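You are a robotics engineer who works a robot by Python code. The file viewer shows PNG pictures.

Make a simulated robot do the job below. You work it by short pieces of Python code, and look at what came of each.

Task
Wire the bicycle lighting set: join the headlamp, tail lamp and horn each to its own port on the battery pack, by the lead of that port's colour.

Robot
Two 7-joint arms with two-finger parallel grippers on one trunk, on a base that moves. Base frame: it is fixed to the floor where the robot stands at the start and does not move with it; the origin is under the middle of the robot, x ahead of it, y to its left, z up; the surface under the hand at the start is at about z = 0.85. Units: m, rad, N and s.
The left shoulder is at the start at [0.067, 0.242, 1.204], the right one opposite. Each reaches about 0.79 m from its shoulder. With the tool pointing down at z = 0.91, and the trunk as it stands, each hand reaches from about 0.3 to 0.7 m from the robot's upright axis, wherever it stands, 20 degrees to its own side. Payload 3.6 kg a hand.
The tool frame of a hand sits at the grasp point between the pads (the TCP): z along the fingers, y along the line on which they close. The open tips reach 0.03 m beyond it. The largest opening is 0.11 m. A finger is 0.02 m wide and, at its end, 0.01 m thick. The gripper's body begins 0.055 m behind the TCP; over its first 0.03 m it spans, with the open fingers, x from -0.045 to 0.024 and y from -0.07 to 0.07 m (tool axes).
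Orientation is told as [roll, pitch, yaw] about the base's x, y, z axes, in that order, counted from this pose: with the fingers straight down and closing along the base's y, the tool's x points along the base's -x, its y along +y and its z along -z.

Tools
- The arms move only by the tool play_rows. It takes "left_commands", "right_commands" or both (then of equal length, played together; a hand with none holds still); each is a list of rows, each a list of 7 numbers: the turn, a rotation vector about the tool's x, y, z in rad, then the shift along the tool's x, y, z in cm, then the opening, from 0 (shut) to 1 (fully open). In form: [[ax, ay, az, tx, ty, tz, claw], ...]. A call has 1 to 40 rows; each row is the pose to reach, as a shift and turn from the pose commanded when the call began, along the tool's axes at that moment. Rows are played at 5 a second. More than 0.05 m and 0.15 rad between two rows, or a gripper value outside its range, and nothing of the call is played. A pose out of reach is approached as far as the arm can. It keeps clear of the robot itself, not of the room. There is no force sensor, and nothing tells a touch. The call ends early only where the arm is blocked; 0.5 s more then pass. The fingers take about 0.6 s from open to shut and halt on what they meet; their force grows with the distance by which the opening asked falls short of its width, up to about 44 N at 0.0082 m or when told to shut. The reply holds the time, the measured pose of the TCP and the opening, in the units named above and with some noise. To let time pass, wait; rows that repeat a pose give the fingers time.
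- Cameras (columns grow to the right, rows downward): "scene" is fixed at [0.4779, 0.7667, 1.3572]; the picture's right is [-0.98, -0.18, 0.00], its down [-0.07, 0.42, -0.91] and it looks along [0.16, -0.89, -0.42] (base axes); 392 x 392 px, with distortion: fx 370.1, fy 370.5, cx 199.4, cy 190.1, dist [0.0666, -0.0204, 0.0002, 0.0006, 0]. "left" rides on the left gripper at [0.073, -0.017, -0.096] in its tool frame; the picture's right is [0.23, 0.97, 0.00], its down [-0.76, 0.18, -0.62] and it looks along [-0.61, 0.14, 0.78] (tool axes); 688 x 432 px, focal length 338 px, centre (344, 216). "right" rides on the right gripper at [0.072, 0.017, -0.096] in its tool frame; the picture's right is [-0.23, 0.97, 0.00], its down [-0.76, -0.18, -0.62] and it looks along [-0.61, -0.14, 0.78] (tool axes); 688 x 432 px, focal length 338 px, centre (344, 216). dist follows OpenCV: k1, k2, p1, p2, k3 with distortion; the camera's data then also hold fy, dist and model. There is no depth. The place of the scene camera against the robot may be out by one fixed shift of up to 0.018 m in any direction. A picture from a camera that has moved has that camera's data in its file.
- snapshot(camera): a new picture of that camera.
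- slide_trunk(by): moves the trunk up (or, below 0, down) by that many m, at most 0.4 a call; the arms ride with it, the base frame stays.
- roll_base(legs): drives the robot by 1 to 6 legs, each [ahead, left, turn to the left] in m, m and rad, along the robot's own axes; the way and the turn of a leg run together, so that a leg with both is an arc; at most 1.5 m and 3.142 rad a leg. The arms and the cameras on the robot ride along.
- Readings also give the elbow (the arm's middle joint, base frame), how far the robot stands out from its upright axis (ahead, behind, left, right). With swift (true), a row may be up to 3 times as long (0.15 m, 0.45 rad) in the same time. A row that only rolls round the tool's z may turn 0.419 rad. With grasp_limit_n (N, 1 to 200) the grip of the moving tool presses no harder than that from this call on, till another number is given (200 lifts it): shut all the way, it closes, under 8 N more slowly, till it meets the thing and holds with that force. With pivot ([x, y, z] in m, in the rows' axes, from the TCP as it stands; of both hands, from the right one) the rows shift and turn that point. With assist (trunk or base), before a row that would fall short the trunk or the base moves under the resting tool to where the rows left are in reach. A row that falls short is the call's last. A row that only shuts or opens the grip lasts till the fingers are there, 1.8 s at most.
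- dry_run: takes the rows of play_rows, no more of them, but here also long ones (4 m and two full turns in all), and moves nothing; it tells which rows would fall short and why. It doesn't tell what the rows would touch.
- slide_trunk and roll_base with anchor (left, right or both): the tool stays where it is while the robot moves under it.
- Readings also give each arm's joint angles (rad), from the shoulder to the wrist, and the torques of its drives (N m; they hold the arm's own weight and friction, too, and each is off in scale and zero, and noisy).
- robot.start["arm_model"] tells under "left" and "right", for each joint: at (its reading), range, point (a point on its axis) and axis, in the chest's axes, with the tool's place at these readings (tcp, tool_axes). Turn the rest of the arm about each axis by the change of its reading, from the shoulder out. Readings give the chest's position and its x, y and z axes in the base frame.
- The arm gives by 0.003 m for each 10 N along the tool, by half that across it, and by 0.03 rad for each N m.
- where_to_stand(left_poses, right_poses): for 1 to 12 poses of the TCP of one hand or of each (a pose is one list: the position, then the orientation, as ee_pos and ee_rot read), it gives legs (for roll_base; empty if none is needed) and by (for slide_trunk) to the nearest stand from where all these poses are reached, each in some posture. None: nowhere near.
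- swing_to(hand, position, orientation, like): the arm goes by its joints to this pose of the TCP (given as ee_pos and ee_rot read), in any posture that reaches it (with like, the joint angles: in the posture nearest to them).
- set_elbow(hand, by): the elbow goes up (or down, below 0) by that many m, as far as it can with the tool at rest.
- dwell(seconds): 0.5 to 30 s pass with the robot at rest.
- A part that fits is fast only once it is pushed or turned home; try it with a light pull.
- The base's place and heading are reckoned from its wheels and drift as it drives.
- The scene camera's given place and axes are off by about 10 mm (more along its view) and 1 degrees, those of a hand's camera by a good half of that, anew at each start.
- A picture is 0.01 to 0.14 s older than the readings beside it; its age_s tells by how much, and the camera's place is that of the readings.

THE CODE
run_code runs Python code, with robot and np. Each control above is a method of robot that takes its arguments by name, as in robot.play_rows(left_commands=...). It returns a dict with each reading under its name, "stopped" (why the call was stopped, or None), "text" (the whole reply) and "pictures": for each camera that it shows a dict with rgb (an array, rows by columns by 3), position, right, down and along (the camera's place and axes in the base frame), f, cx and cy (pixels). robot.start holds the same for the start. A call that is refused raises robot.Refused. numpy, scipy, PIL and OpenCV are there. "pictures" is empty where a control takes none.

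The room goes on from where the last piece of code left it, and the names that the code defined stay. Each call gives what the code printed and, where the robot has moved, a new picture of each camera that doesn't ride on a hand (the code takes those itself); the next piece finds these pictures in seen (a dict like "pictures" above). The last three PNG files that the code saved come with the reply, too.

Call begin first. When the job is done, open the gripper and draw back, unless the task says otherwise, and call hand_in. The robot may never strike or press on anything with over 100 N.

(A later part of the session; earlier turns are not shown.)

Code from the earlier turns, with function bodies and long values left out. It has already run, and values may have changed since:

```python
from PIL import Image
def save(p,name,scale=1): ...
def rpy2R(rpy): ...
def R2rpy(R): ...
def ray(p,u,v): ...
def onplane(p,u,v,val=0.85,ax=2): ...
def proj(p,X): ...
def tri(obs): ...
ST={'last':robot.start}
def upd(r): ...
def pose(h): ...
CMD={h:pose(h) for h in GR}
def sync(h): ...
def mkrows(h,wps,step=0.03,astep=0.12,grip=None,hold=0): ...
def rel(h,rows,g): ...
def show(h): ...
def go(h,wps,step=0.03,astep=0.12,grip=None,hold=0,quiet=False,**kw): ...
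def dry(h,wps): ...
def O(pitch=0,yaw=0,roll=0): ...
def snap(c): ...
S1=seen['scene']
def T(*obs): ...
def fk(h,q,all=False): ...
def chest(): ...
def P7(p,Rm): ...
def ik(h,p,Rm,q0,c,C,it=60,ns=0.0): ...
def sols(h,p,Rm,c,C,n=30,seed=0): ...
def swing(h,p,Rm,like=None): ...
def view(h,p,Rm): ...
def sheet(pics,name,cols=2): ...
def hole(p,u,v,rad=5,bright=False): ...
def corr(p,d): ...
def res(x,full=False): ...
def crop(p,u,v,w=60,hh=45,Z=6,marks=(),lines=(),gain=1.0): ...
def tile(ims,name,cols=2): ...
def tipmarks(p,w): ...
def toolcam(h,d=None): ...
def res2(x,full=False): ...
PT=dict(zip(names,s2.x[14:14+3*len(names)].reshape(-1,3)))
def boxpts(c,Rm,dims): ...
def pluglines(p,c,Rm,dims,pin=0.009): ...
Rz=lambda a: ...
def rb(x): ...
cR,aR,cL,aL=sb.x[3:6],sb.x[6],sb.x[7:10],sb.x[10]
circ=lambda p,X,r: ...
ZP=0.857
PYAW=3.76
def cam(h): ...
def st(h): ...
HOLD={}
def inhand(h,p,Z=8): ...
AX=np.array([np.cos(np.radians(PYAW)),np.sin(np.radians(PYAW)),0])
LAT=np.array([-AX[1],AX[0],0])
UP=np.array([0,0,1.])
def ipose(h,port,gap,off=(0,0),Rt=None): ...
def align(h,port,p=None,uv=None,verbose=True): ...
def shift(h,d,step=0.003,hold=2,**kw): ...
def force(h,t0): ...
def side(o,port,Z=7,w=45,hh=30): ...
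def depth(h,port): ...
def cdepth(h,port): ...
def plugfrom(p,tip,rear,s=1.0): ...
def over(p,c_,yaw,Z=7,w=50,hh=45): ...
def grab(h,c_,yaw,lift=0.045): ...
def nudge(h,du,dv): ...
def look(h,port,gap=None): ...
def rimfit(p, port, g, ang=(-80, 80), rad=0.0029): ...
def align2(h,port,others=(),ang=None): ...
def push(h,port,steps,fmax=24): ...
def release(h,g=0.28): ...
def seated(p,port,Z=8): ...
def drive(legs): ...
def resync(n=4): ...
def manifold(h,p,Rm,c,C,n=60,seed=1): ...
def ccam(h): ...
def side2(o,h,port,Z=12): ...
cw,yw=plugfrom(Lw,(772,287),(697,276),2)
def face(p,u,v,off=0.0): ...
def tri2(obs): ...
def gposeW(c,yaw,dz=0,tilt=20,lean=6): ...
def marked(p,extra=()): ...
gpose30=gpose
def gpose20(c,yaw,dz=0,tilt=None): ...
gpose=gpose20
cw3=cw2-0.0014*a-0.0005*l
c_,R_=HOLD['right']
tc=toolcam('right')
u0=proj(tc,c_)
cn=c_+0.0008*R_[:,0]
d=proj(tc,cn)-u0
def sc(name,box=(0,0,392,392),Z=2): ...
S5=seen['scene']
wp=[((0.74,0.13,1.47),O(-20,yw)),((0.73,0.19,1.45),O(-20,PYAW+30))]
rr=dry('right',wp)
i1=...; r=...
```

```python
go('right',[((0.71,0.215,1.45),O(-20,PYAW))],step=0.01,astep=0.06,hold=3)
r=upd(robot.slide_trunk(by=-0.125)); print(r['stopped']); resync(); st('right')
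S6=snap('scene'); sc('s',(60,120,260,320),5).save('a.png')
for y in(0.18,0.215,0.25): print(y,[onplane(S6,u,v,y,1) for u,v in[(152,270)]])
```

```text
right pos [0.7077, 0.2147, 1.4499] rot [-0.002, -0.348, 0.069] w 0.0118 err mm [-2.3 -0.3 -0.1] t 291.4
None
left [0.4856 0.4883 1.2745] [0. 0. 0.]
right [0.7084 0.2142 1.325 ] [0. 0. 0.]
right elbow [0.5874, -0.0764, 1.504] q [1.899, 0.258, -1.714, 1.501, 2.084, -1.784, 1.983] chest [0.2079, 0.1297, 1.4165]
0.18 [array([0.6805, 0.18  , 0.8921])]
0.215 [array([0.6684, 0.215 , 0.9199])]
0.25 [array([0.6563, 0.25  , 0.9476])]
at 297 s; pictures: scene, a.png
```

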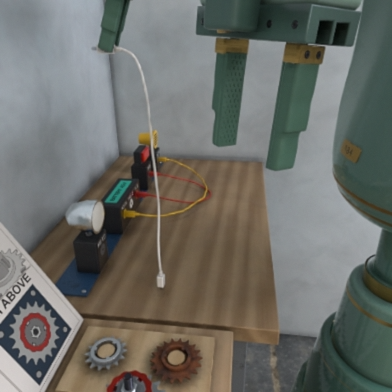

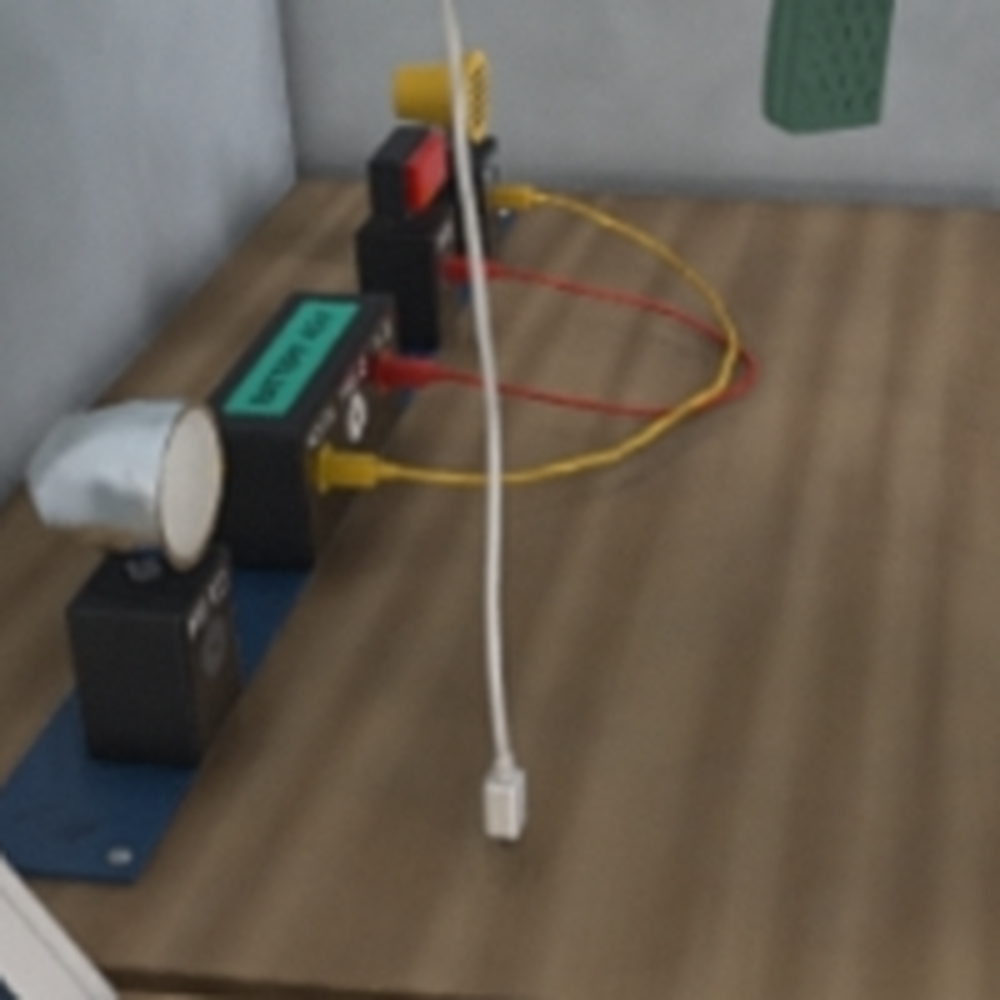

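```python
Rt=O(-20,PYAW)
wp=[((0.708,0.21,1.30),Rt),((0.70,0.13,1.26),Rt),((0.70,0.08,1.19),Rt)]
rr=dry('right',wp)
if 'every row' in rr['text']:
    go('right',wp[:2],step=0.008); i1=sc('s',(60,120,280,340),3)
    go('right',wp[2:],step=0.008); i2=sc('s',(60,120,280,340),3); tile([i1,i2],'a.png'); st('right')
```

```text
every row is in reach
right pos [0.6994, 0.1317, 1.2594] rot [0.007, -0.348, 0.063] w 0.0118 err mm [-0.6  1.7 -0.6] t 300.2
right pos [0.6982, 0.0805, 1.1893] rot [0.007, -0.348, 0.063] w 0.0118 err mm [-1.8  0.5 -0.7] t 303.2
right elbow [0.5845, -0.201, 1.4276] q [1.67, 0.682, -1.826, 1.93, 1.665, -1.573, 1.983] chest [0.2078, 0.1295, 1.4165]
at 303 s; pictures: scene, a.png
```

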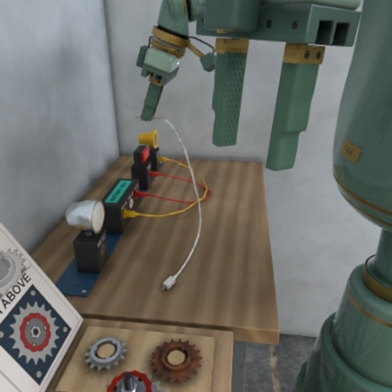

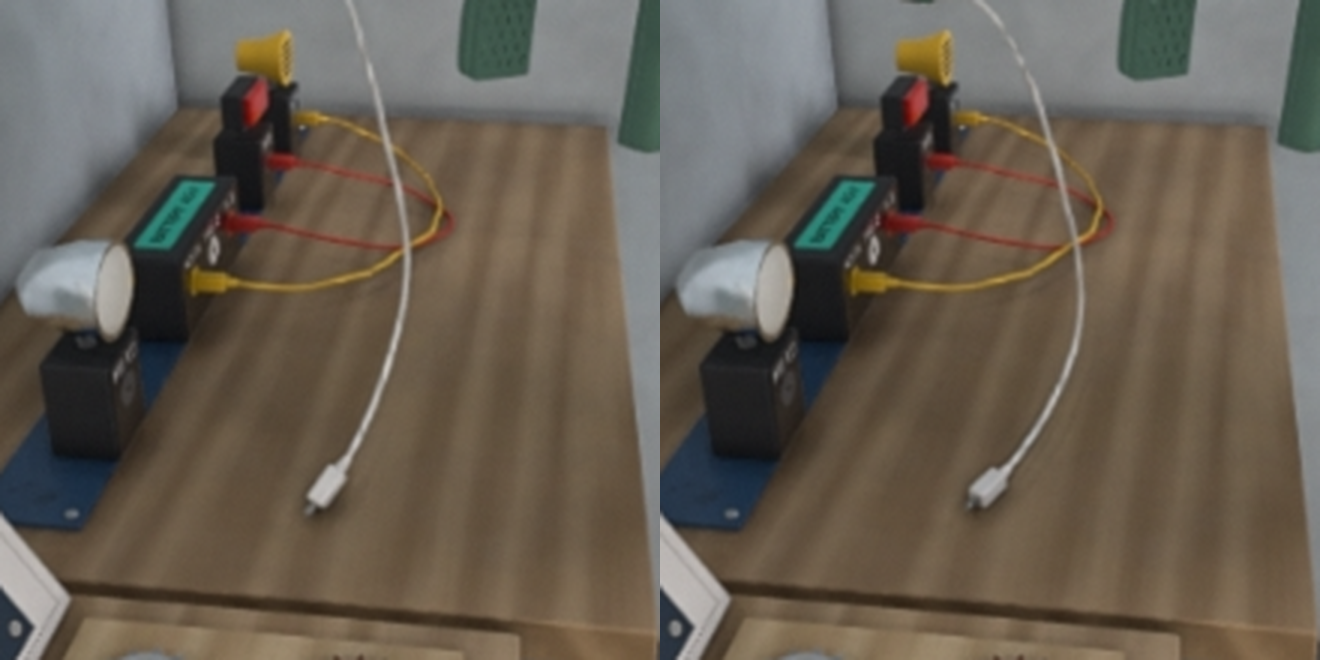

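```python
go('right',[((0.70,0.04,1.14),Rt)],step=0.008)
r=upd(robot.slide_trunk(by=-0.19,anchor='right')); print(r['stopped']); resync(); st('right'); st('left')
TILT=20
wp=[((0.715,-0.035,1.02),Rt),((0.725,-0.044,0.97),Rt)]
rr=dry('right',wp+[ipose('right','bh',0.03),ipose('right','bh',-0.018)])
if 'every row' in rr['text']:
    go('right',wp,step=0.008,hold=2); st('right')
    p=ccam('right'); marked(p).resize((1032,648),Image.LANCZOS).save('a.png'); sc('s',(60,120,280,340),4).save('b.png')
```

```text
right pos [0.6993, 0.0403, 1.1405] rot [0.005, -0.347, 0.061] w 0.0118 err mm [-0.7  0.3  0.5] t 305.6
None
left [0.485  0.4879 1.0845] [0. 0. 0.]
right [0.6988 0.0404 1.1395] [0.0005 0.     0.0001]
right elbow [0.577, -0.2475, 1.3079] q [2.103, 0.86, -1.735, 2.096, 2.112, -1.826, 1.993] chest [0.2406, 0.1383, 1.2249]
left elbow [0.2706, 0.6812, 1.2416] q [1.787, 1.171, -1.491, 2.313, -2.217, 2.072, -2.173] chest [0.2406, 0.1383, 1.2249]
every row is in reach
right pos [0.7262, -0.0446, 0.9704] rot [-0.003, -0.348, 0.065] w 0.0118 err mm [ 1.2 -0.6  0.4] t 316.6
right elbow [0.5518, -0.3067, 1.2097] q [1.67, 1.108, -1.808, 2.1, 1.522, -1.484, 1.721] chest [0.2419, 0.1384, 1.225]
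at 317 s; pictures: scene, a.png, b.png
```

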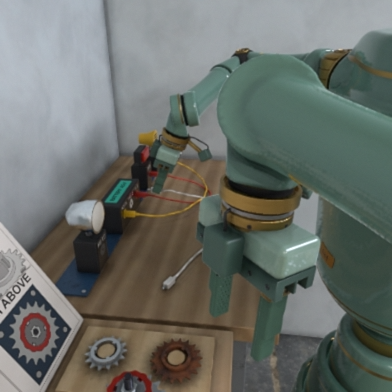

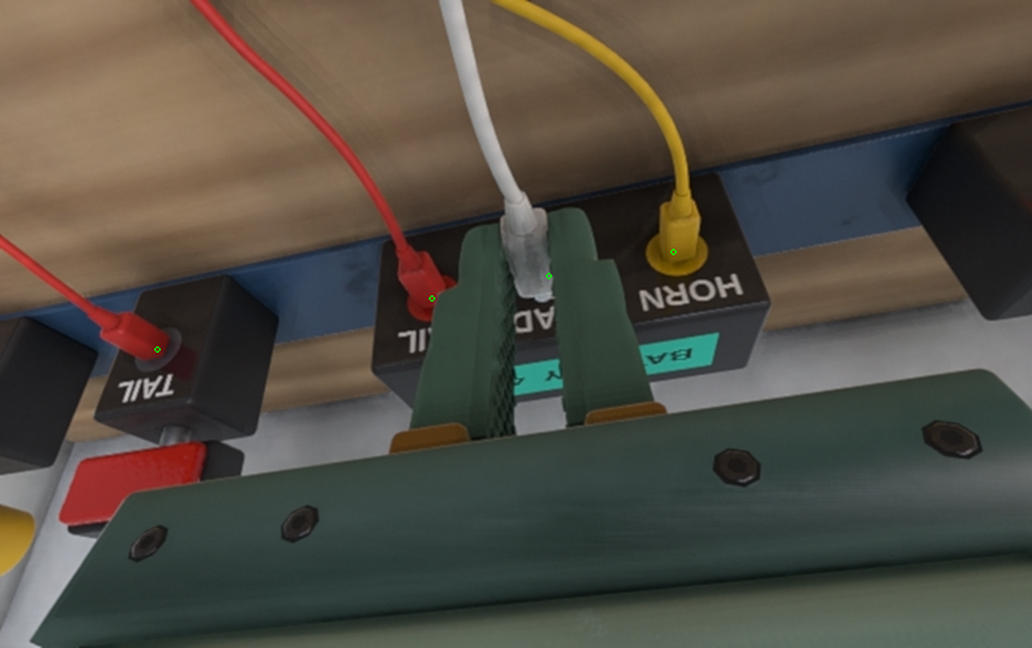

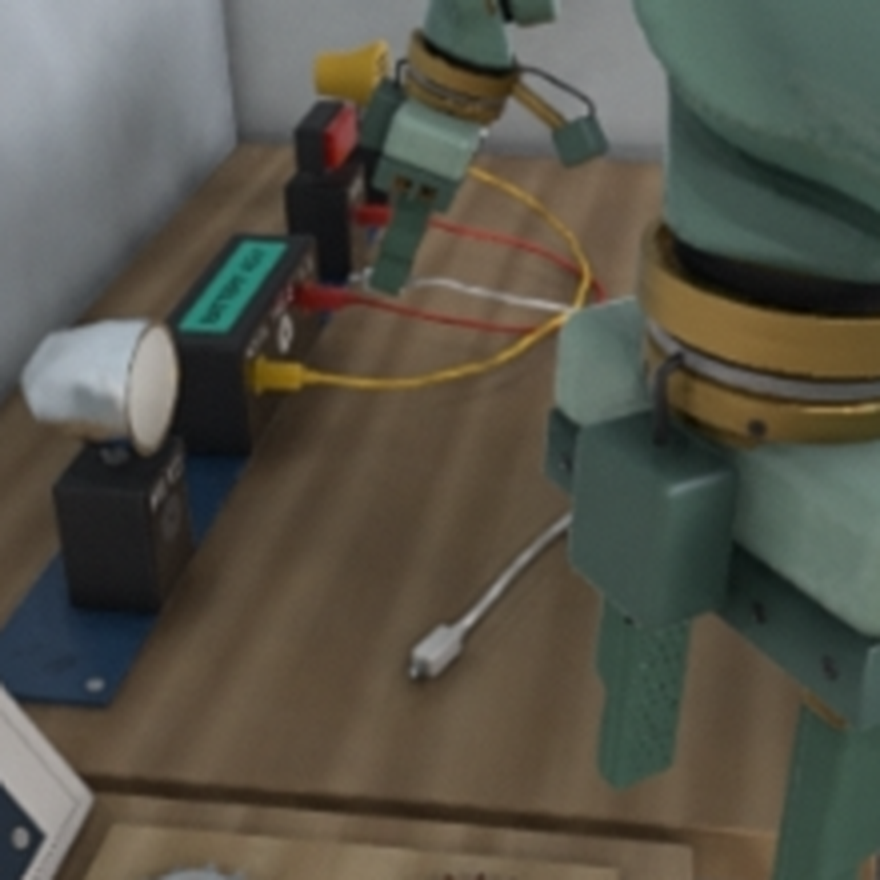

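```python
go('right',[ipose('right','bh',0.03),ipose('right','bh',0.015)],step=0.008,hold=3); st('right')
wp=[((0.60,0.30,1.08),O(-20,20)),((0.66,0.25,1.03),O(-30,-25)),((0.70,0.19,0.97),O(-28,-45))]
rr=dry('left',wp)
if 'every row' in rr['text']: go('left',wp,grip=1.0,hold=3); st('left')
e=look('right','bh'); e,p=align2('right','bh')
side2('left','right','bh').save('c.png')
```

```text
right pos [0.7589, -0.0416, 0.9265] rot [-0.003, -0.348, 0.065] w 0.0118 err mm [2.3 1.2 0.3] t 318.9
right elbow [0.5635, -0.289, 1.1941] q [1.564, 1.031, -1.805, 1.922, 1.424, -1.351, 1.625] chest [0.2419, 0.1384, 1.225]
every row is in reach
left pos [0.6985, 0.1904, 0.9692] rot [0.0, -0.494, -0.783] w 0.1103 err mm [-1.5  0.4 -0.8] t 324.1
left elbow [0.4863, 0.4964, 1.1975] q [1.616, 0.227, -1.761, 1.595, -2.135, 1.061, -2.998] chest [0.2415, 0.1388, 1.2256]
hole px [366.3 214.7] gap, left, up (mm) [15.   -0.3  -0.28]
score 48.0 hole px [366.8 214.6] gap, left, up (mm) [15.    0.01 -0.28]
side offset [-0.3 -0.8] 27.729050761583732
at 324 s; pictures: scene, a.png, b.png, c.png
```

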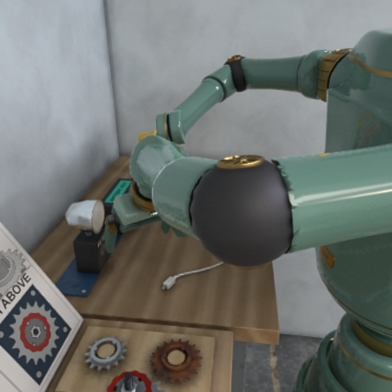

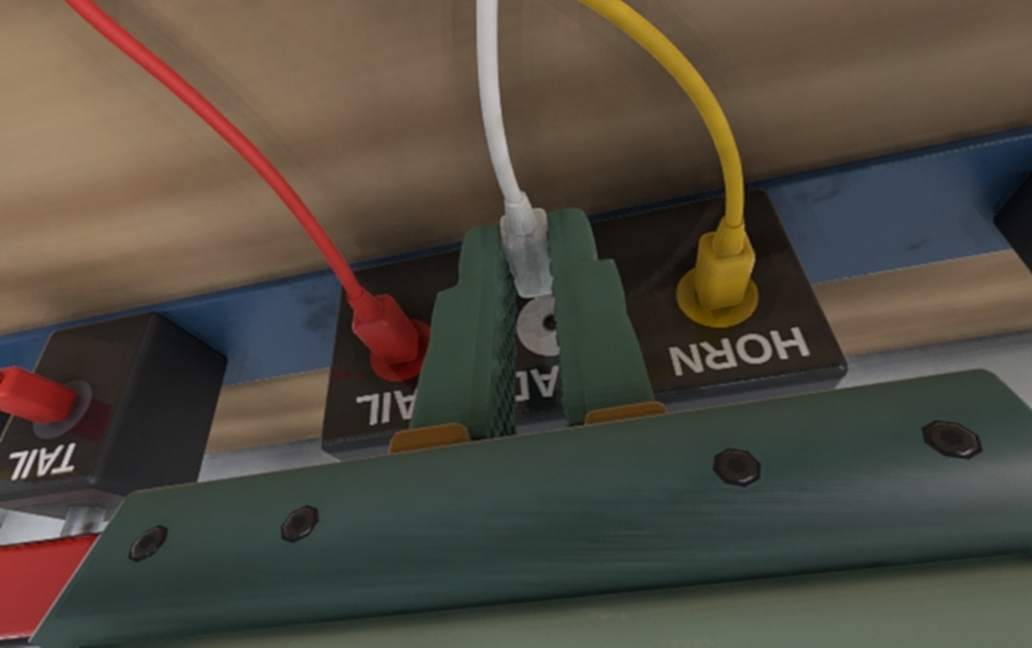

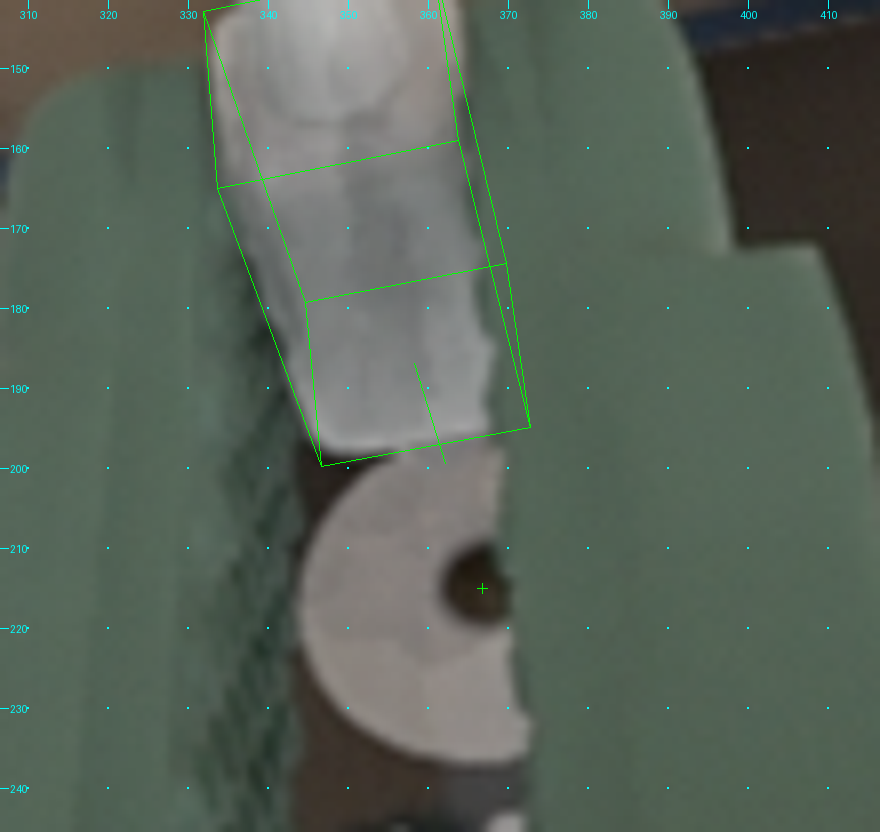

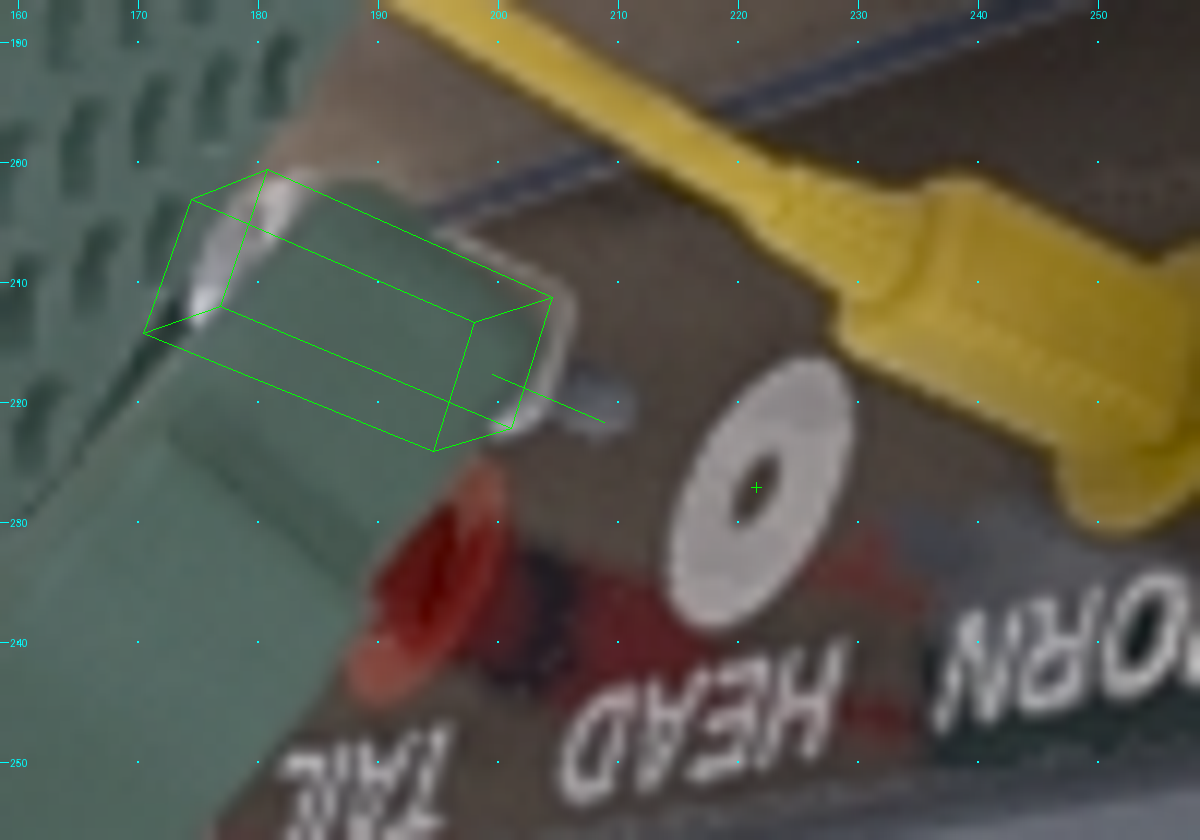

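```python
CMD['right']=(CMD['right'][0]+0.002*AX,CMD['right'][1])
e,p=align2('right','bh')
shift('right',0.005*AX+e-(e@AX)*AX,hold=3); e,p=align2('right','bh')
side2('left','right','bh').save('c.png')
```

```text
score 53.1 hole px [366.8 214.6] gap, left, up (mm) [13.    0.18  0.96]
right pos [0.7627, -0.0434, 0.9254] rot [-0.003, -0.348, 0.065] w 0.0118 err mm [-0.8 -1.2 -1.8] t 325.2
score 49.6 hole px [364.6 209. ] gap, left, up (mm) [ 8.   -0.14  0.57]
side offset [-0.3 -0.1] 26.597174989303763
at 325 s; pictures: scene, c.png
```

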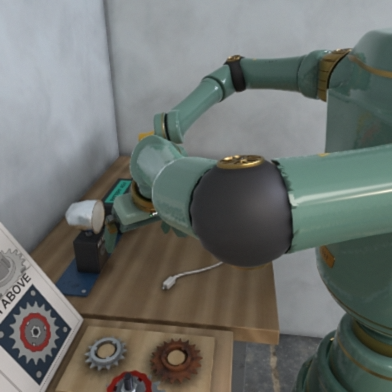

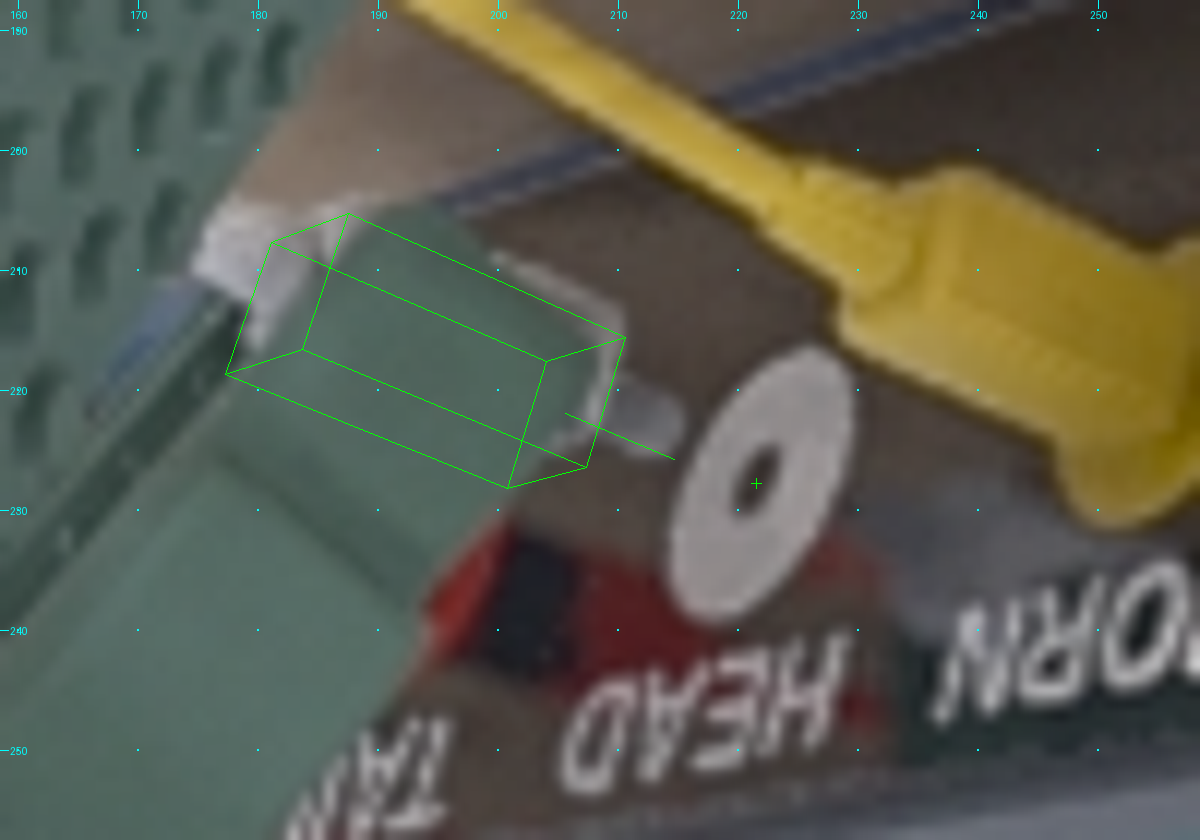

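```python
shift('right',0.005*AX+0.0009*UP,hold=3); ims=[side('left','bh')]
T0=np.array(ST['last']['right_joint torques'])
push('right','bh',[0.004,0.003,0.003],15); ims.append(side('left','bh'))
if depth('right','bh')>2: push('right','bh',[0.002]*6,21)
ims.append(side('left','bh')); ims.append(inhand('right',cam('right'),5)); tile(ims,'a.png')
```

```text
right pos [0.7662, -0.0415, 0.9282] rot [-0.003, -0.348, 0.065] w 0.0118 err mm [-2.3  0.3  0.1] t 326.3
cmd 1.0 is -0.3 lat/up [-1.1  3.1] F [ 0.9  0.9 -0.6]
cmd 4.0 is 1.7 lat/up [0.8 1.1] F [4.7 0.7 0.9]
cmd 7.0 is 3.9 lat/up [0.  0.4] F [6.8 0.  0.7]
cmd 9.0 is 5.8 lat/up [0.6 1.1] F [10.2  0.6  1.5]
cmd 11.0 is 5.7 lat/up [-0.2  1.7] F [13.2  1.5  1. ]
cmd 13.0 is 9.2 lat/up [0.3 1. ] F [11.2  1.7  0.5]
cmd 15.0 is 9.8 lat/up [0.  0.4] F [12.5  1.4  1. ]
cmd 17.0 is 9.8 lat/up [0.2 0.4] F [17.8  2.8 -0.1]
cmd 19.0 is 9.7 lat/up [0.1 0.4] F [22.2  3.5 -1.7]
at 335 s; pictures: scene, a.png
```

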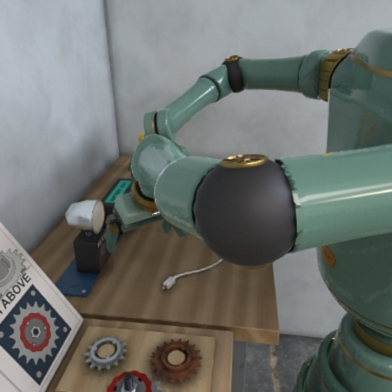

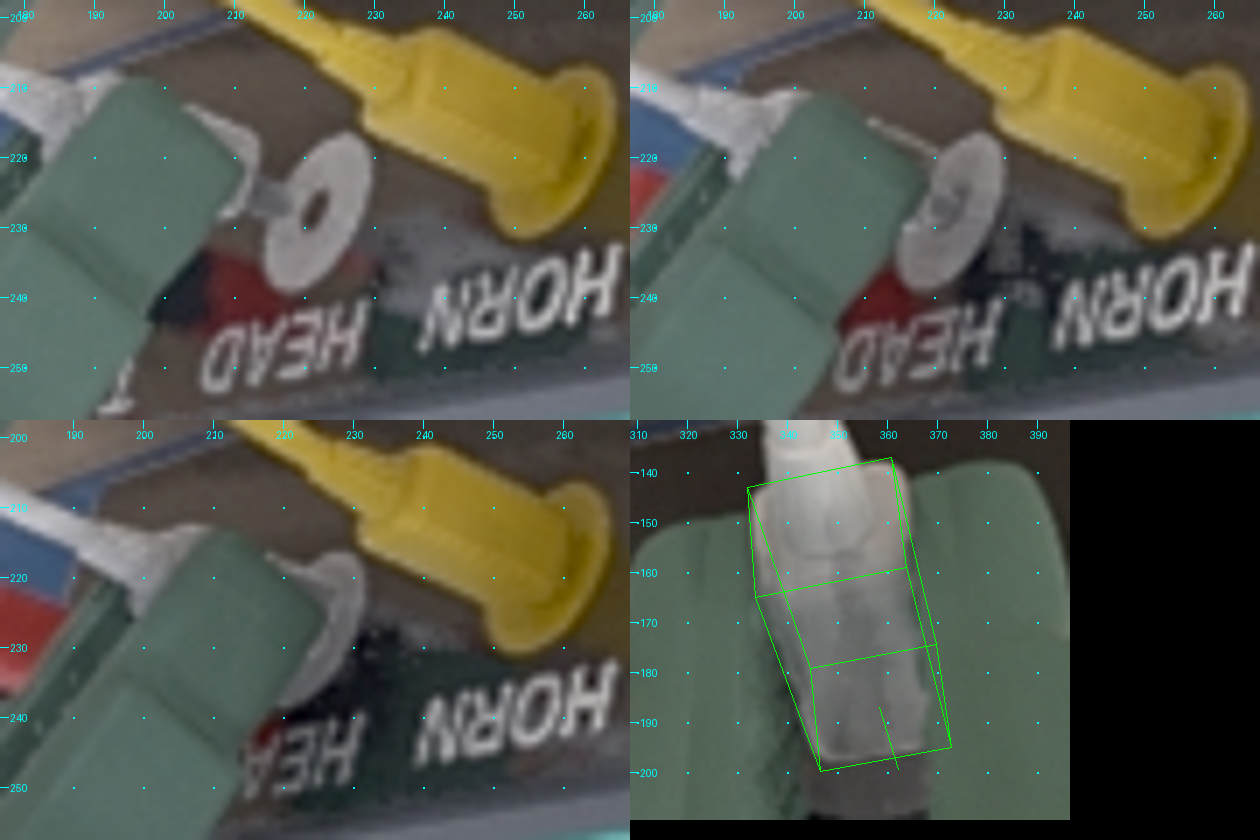

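```python
push('right','bh',[-0.007,-0.003,-0.002,0.009,-0.005])
release('right',0.25)
q=cam('left'); tile([seated(q,'bh'),seated(q,'bo')],'b.png')
S7=snap('scene'); g=onplane(S7,169,283,ZP)-onplane(S1,140,292,ZP)+cL; print(g)
go('left',[((0.66,0.25,1.04),O(-25,-20)),((0.58,0.36,1.10),O(-20,10))]); st('left')
wp=[((0.70,-0.02,1.02),O(-20,10)),((0.64,0.15,1.0),O(-15,25))]
rr=dry('right',wp)
if 'every row' in rr['text']:
    go('right',wp,grip=1.0,hold=3); st('right')
    Re=ccam('right'); marked(Re).resize((1032,648),Image.LANCZOS).save('a.png'); u,v=proj(Re,g); crop(Re,u,v,60,45,8).save('c.png')
```

```text
cmd 12.0 is 9.7 lat/up [0.2 0.4] F [8.4 0.8 0.6]
cmd 9.0 is 9.7 lat/up [0.1 0.5] F [-0.7 -0.5  1.9]
cmd 7.0 is 9.7 lat/up [0.  0.6] F [-4.4 -1.2  1.2]
cmd 16.0 is 9.8 lat/up [0.1 0.5] F [12.6  0.6  2.2]
cmd 11.0 is 9.7 lat/up [0.1 0.6] F [3.4 1.  0.7]
right pos [0.7817, -0.0412, 0.9272] rot [-0.001, -0.344, 0.067] w 0.0278 err mm [-0.8 -0.3 -0.9] t 342.3
right pos [0.7518, -0.0435, 0.9712] rot [-0.001, -0.344, 0.067] w 0.0278 err mm [-0.8 -0.6 -1.9] t 344.1
[0.6416 0.1991 0.8573]
left pos [0.5797, 0.3591, 1.1008] rot [-0.004, -0.351, 0.18] w 0.1103 err mm [-0.3 -0.9  0.8] t 346.6
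left elbow [0.391, 0.6103, 1.3044] q [2.021, 0.689, -1.737, 2.211, -2.196, 1.686, -2.194] chest [0.2407, 0.1371, 1.2253]
every row is in reach
right pos [0.641, 0.1502, 0.9997] rot [0.004, -0.26, 0.432] w 0.1096 err mm [ 1.   0.2 -0.3] t 349.3
right elbow [0.6284, -0.1526, 1.2383] q [1.782, 0.552, -1.794, 2.093, 1.761, -1.587, 1.885] chest [0.2425, 0.1385, 1.2213]
at 349 s; pictures: scene, b.png, a.png, c.png
```

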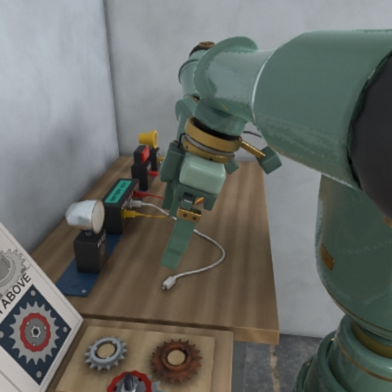

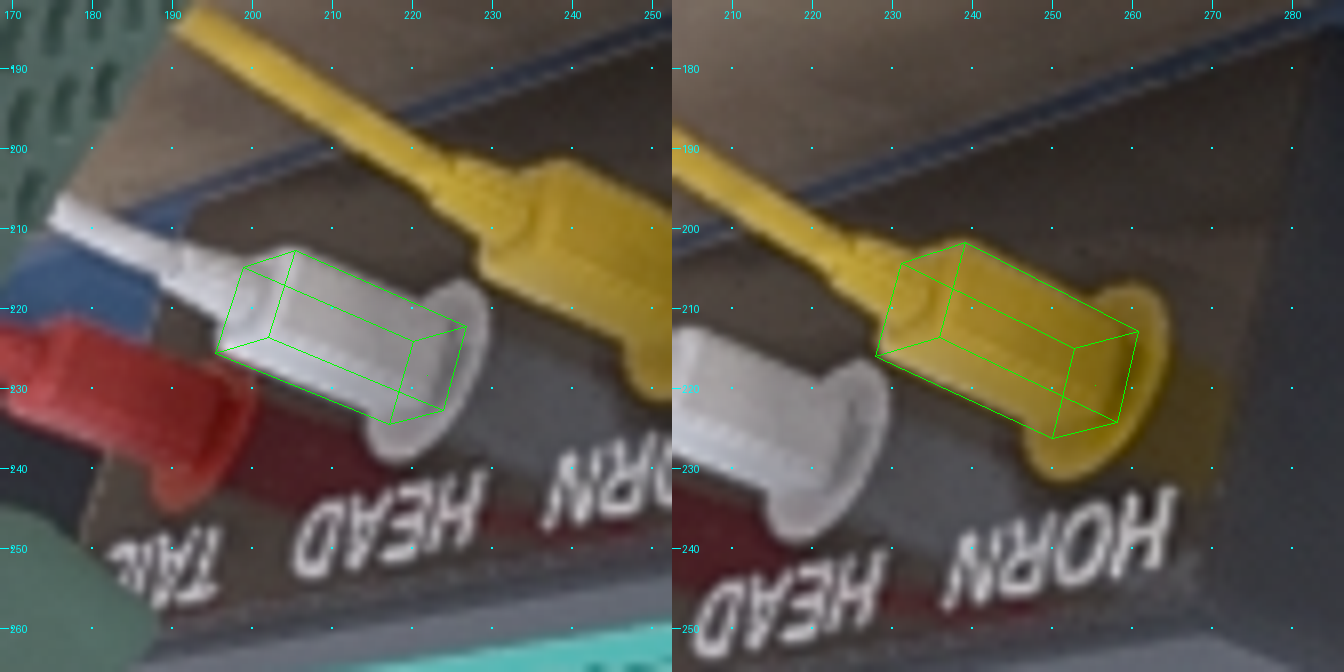

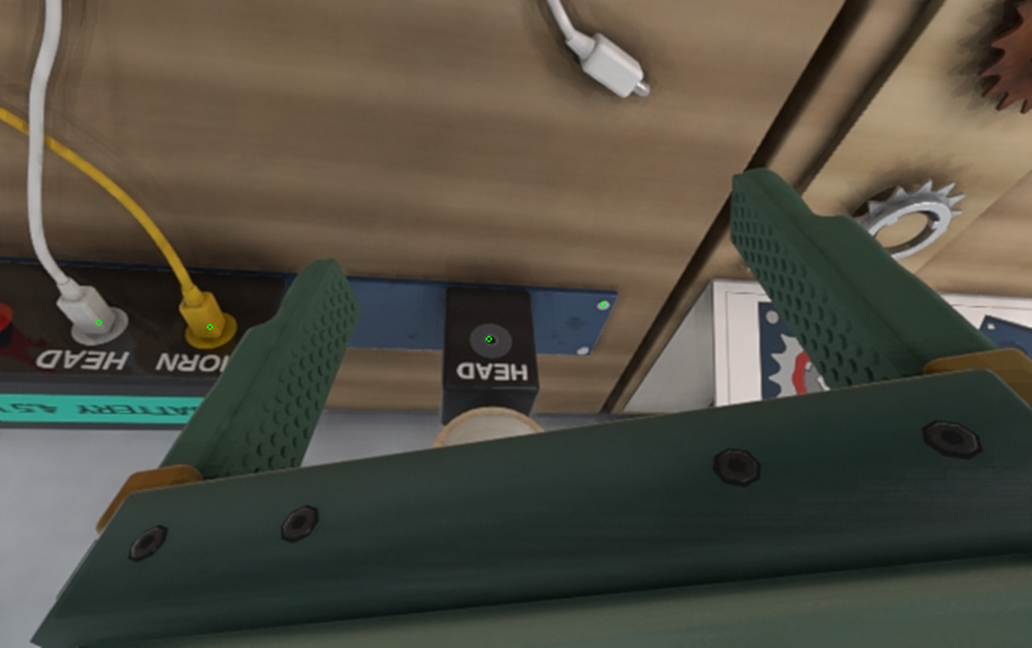

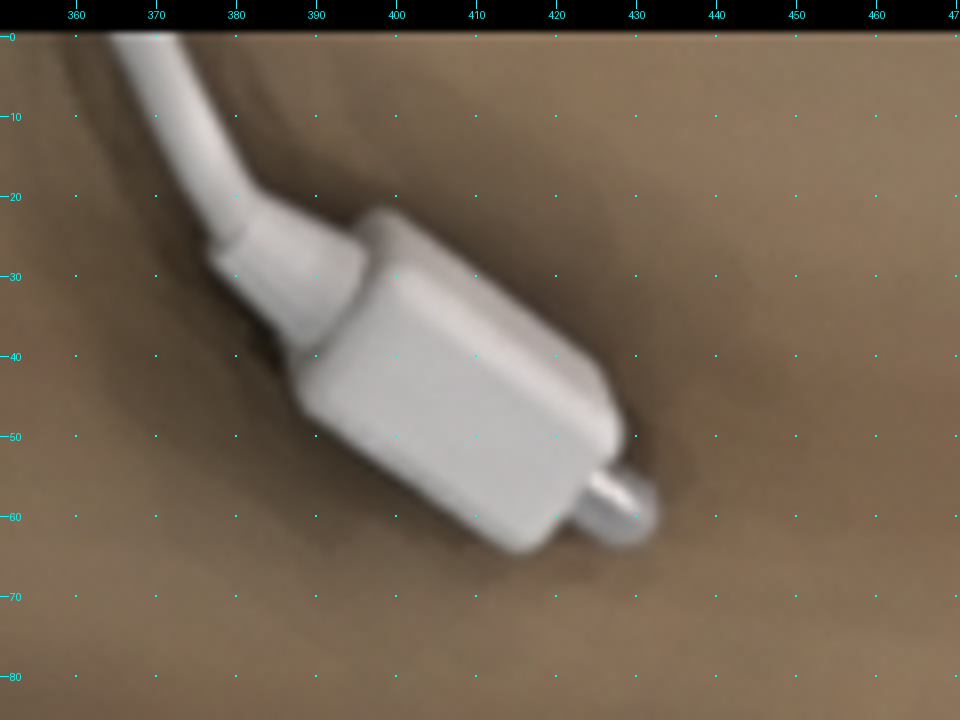

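```python
gpose=gpose30; TILT=30
c4,y4=plugfrom(Re,(431.5,61.3),(379.5,23.5)); print(c4,y4)
i0=over(Re,c4,y4,6)
wp=[gpose(c4,y4,0.07),gpose(c4,y4),gpose(c4,y4,0.06),((0.70,0.18,0.945),O(-30,PYAW)),ipose('right','hl',0.03),ipose('right','hl',-0.02)]
rr=dry('right',wp)
if 'every row' in rr['text']:
    go('right',[gpose(c4,y4,0.07),gpose(c4,y4,0.035)],step=0.02,hold=3,grip=0.33); st('right')
    i1=over(ccam('right'),c4,y4,6)
    go('right',[gpose(c4,y4,0.008)],step=0.01,hold=3)
    i2=over(ccam('right'),c4,y4,6); tile([i0,i1,i2],'a.png',3)
```

```text
len 0.04521714966074298
[0.6437 0.197  0.857 ] 68.62934795414354
every row is in reach
right pos [0.6368, 0.181, 0.9187] rot [0.0, -0.516, 1.193] w 0.0362 err mm [-1.1 -1.1 -0.1] t 351.8
right elbow [0.6115, -0.1896, 1.1448] q [1.417, 0.66, -1.721, 2.056, 1.236, -1.121, 0.927] chest [0.2425, 0.1381, 1.2213]
right pos [0.6366, 0.1825, 0.8922] rot [0.0, -0.516, 1.193] w 0.0362 err mm [-1.3  0.4  0.4] t 353.1
at 353 s; pictures: scene, a.png
```

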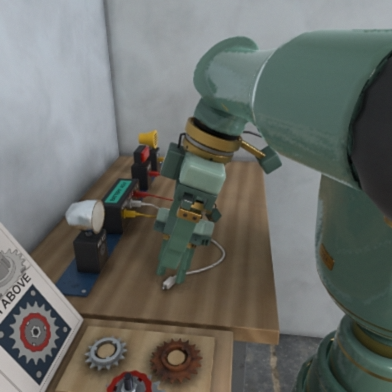

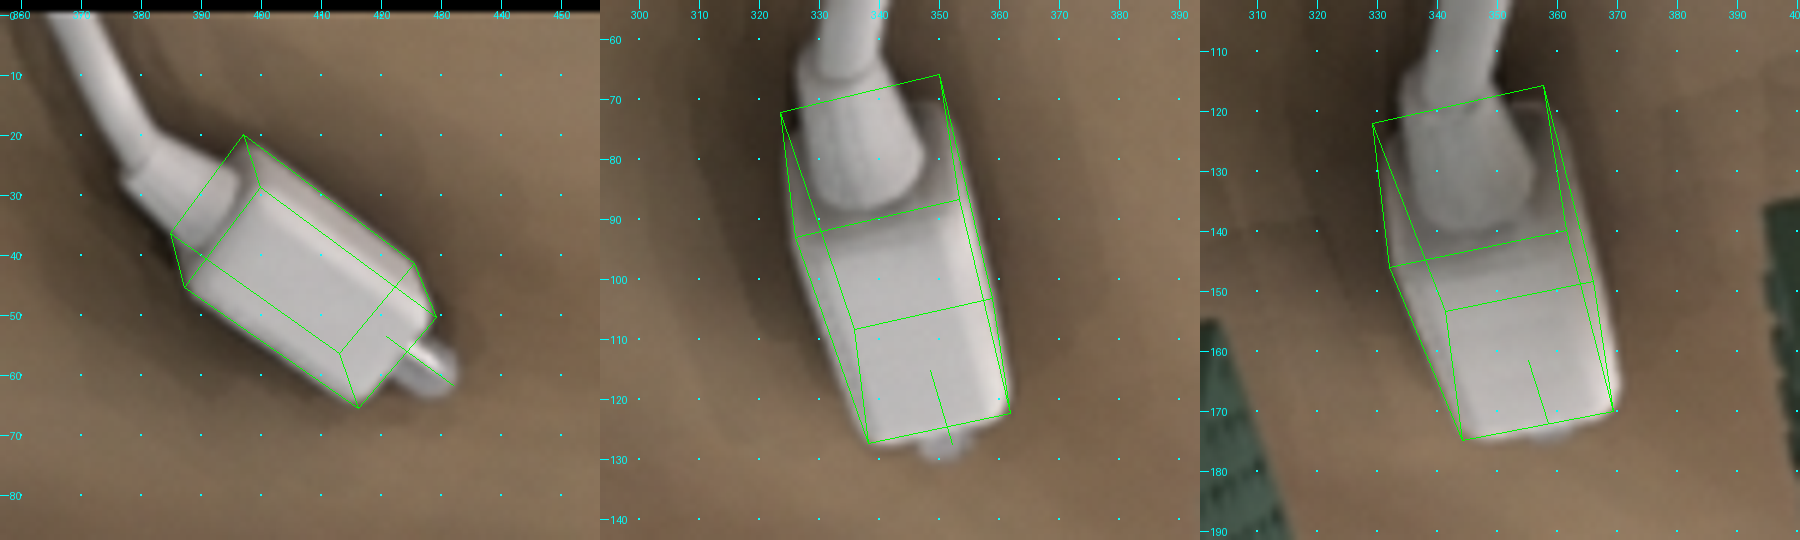

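```python
a=np.array([np.cos(np.radians(y4)),np.sin(np.radians(y4)),0]); l=np.array([-a[1],a[0],0])
c4b=c4+0.0008*a+0.0005*l
grab('right',c4b,y4)
```

```text
right pos [0.6379, 0.184, 0.8847] rot [0.0, -0.516, 1.193] w 0.0362 err mm [0.2 1.  0.9] t 354.2
[-0.0005  0.      0.0312]
right pos [0.6369, 0.182, 0.8838] rot [0.006, -0.523, 1.19] w 0.0116 err mm [-0.8 -1.   0. ] t 355.8
right pos [0.638, 0.1841, 0.9285] rot [0.006, -0.523, 1.192] w 0.0116 err mm [ 0.3  1.1 -0.3] t 357.2
at 357 s; pictures: scene, a.png
```

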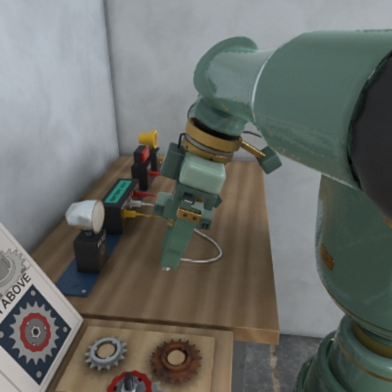

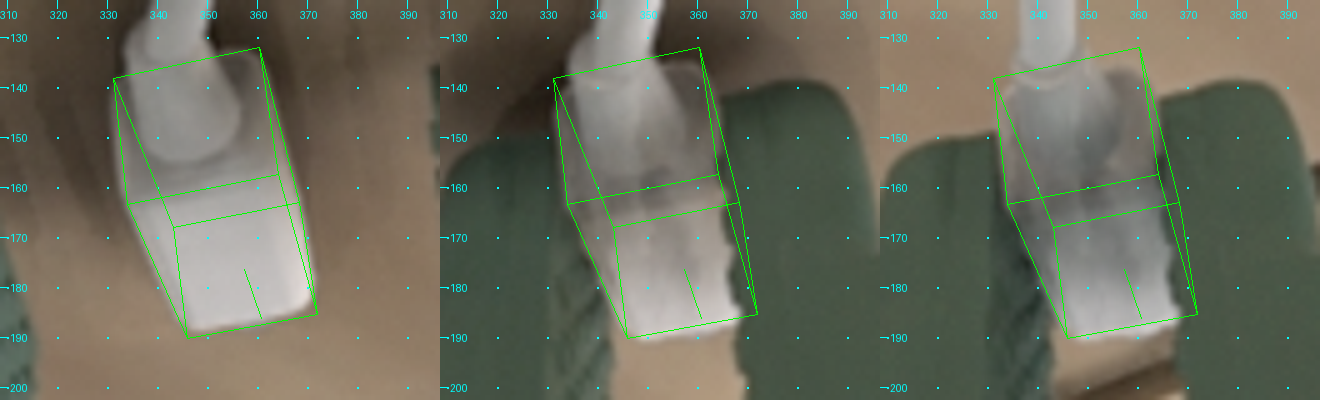

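```python
c_,R_=HOLD['right']; tc=toolcam('right'); u0=proj(tc,c_); cn=c_+0.0015*R_[:,0]; HOLD['right']=(cn,R_); d=proj(tc,cn)-u0
nudge('right',-0.2-d[0],2.3-d[1])
go('right',[((0.70,0.17,0.945),O(-30,PYAW)),ipose('right','hl',0.03)],step=0.015,astep=0.1)
go('right',[ipose('right','hl',0.015)],step=0.008,hold=3); st('right')
wp=[((0.63,0.37,1.05),O(-25,-20)),((0.67,0.33,1.0),O(-22,-38))]
rr=dry('left',wp)
if 'every row' in rr['text']: go('left',wp,hold=3); st('left')
e=look('right','hl'); e,p=align2('right','hl')
side2('left','right','hl').save('c.png')
```

```text
nudged mm [-0.3752  0.2111]
right pos [0.721, 0.1643, 0.9261] rot [0.0, -0.522, 0.066] w 0.0116 err mm [-1.4 -1.2 -0.1] t 360.3
right pos [0.7366, 0.1651, 0.9272] rot [0.0, -0.522, 0.066] w 0.0116 err mm [-0.8 -1.4  1. ] t 361.4
right elbow [0.6273, -0.1247, 1.1431] q [1.44, 0.454, -1.67, 1.777, 1.299, -1.712, 2.15] chest [0.2425, 0.1382, 1.2211]
every row is in reach
left pos [0.6692, 0.3316, 1.0] rot [-0.002, -0.382, -0.657] w 0.1103 err mm [-0.8  1.6  0. ] t 364.1
left elbow [0.4332, 0.5716, 1.2861] q [1.983, 0.51, -2.091, 1.817, -1.785, 0.923, -3.018] chest [0.2429, 0.1375, 1.2212]
hole px [365.5 200.3] gap, left, up (mm) [15.    0.45  0.26]
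score 35.6 hole px [367.  200.2] gap, left, up (mm) [15.    1.25  0.35]
side offset [-0.6 -1.2] 16.14019859063913
at 364 s; pictures: scene, a.png, b.png, c.png
```

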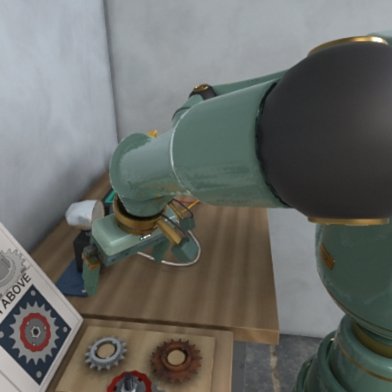

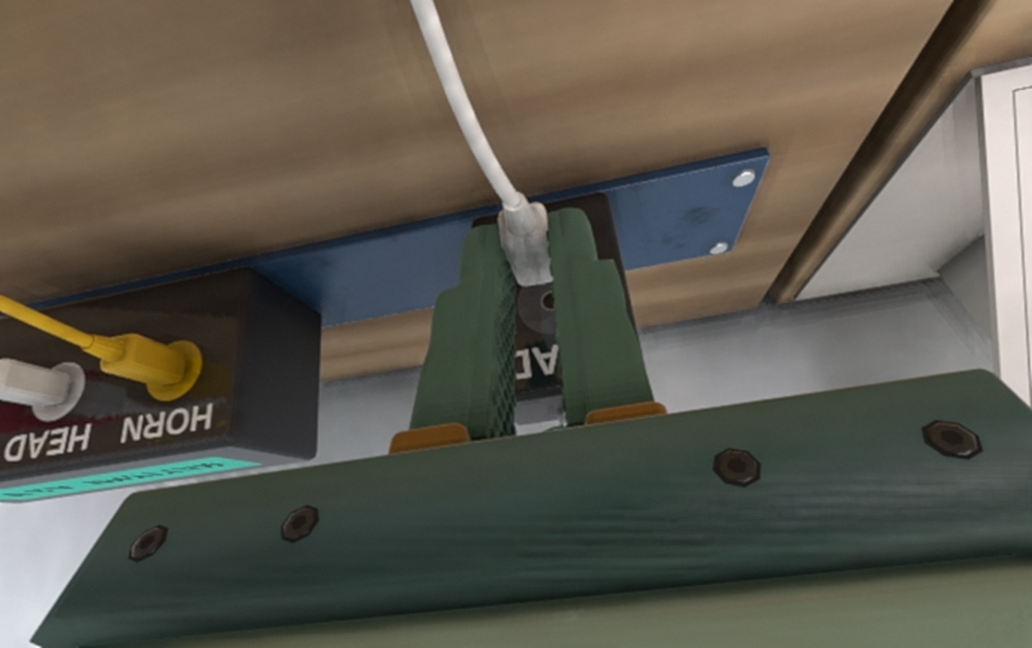

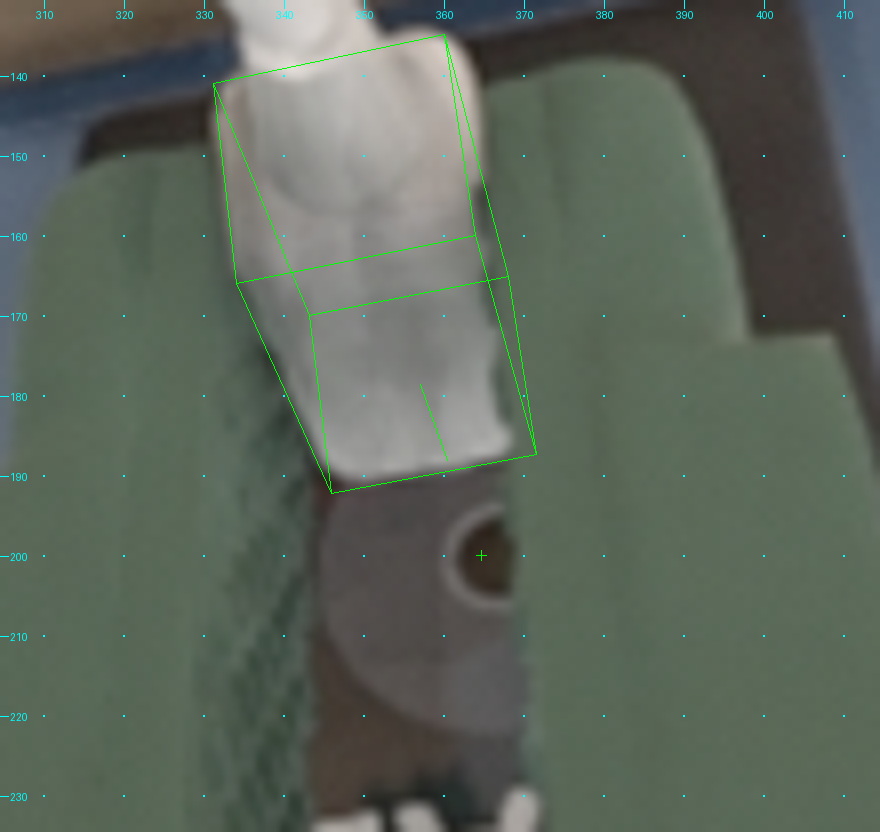

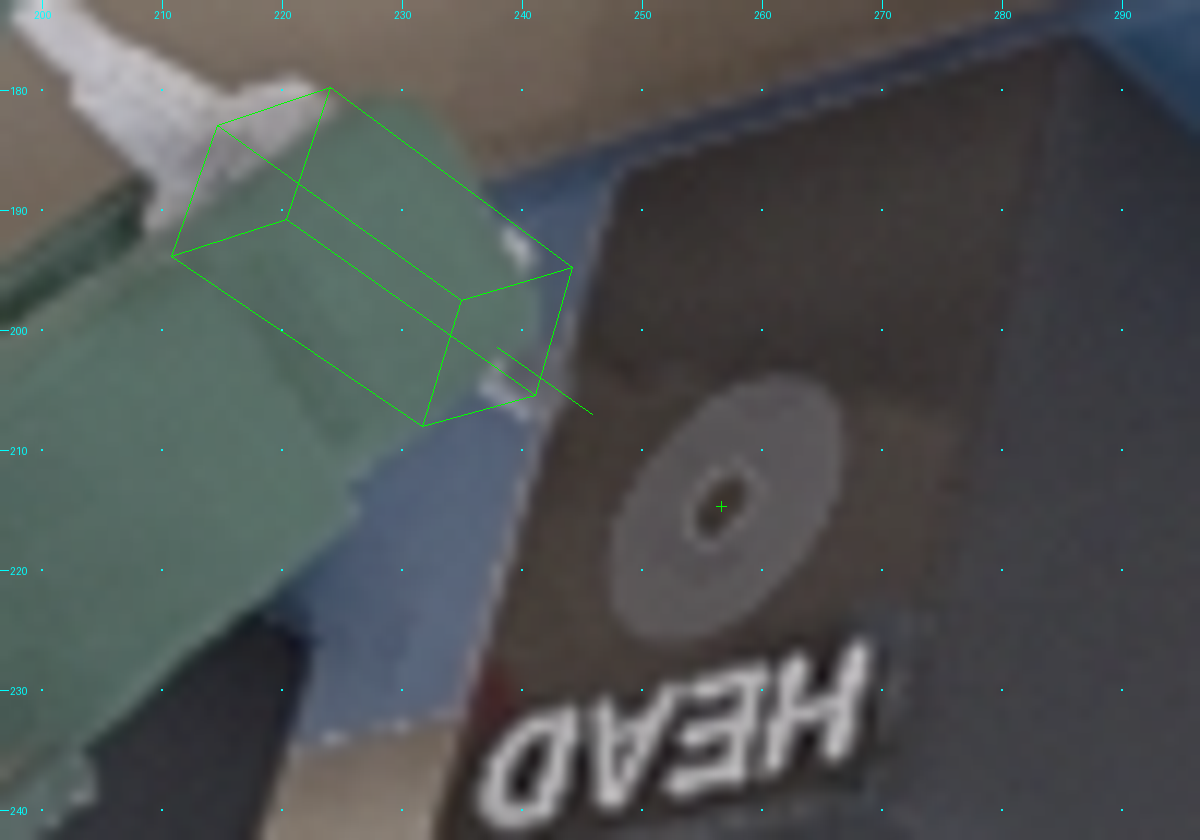

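```python
c_,R_=HOLD['right']; u0=proj(tc,c_); cn=c_-0.0012*R_[:,0]; HOLD['right']=(cn,R_); d=proj(tc,cn)-u0; nudge('right',-d[0],-d[1])
e,p=align2('right','hl')
shift('right',0.007*AX+0.85*(e@LAT)*LAT+(e@UP)*UP,hold=3); e,p=align2('right','hl')
side2('left','right','hl').save('c.png')
q=cam('left'); u,v=proj(q,PT['hl']); crop(q,u-8,v-6,28,22,18,gain=1.7).save('b.png')
```

```text
nudged mm [0.1244 0.7029]
score 38.5 hole px [367.  200.2] gap, left, up (mm) [16.2   1.12 -0.35]
right pos [0.7448, 0.1663, 0.9266] rot [0.0, -0.522, 0.066] w 0.0116 err mm [ 0.5 -1.6  0.8] t 365.3
score 34.3 hole px [362.3 196.1] gap, left, up (mm) [ 9.2  -0.47  0.08]
side offset [-0.7 -1.1] 14.106603587263356
at 365 s; pictures: scene, c.png, b.png
```

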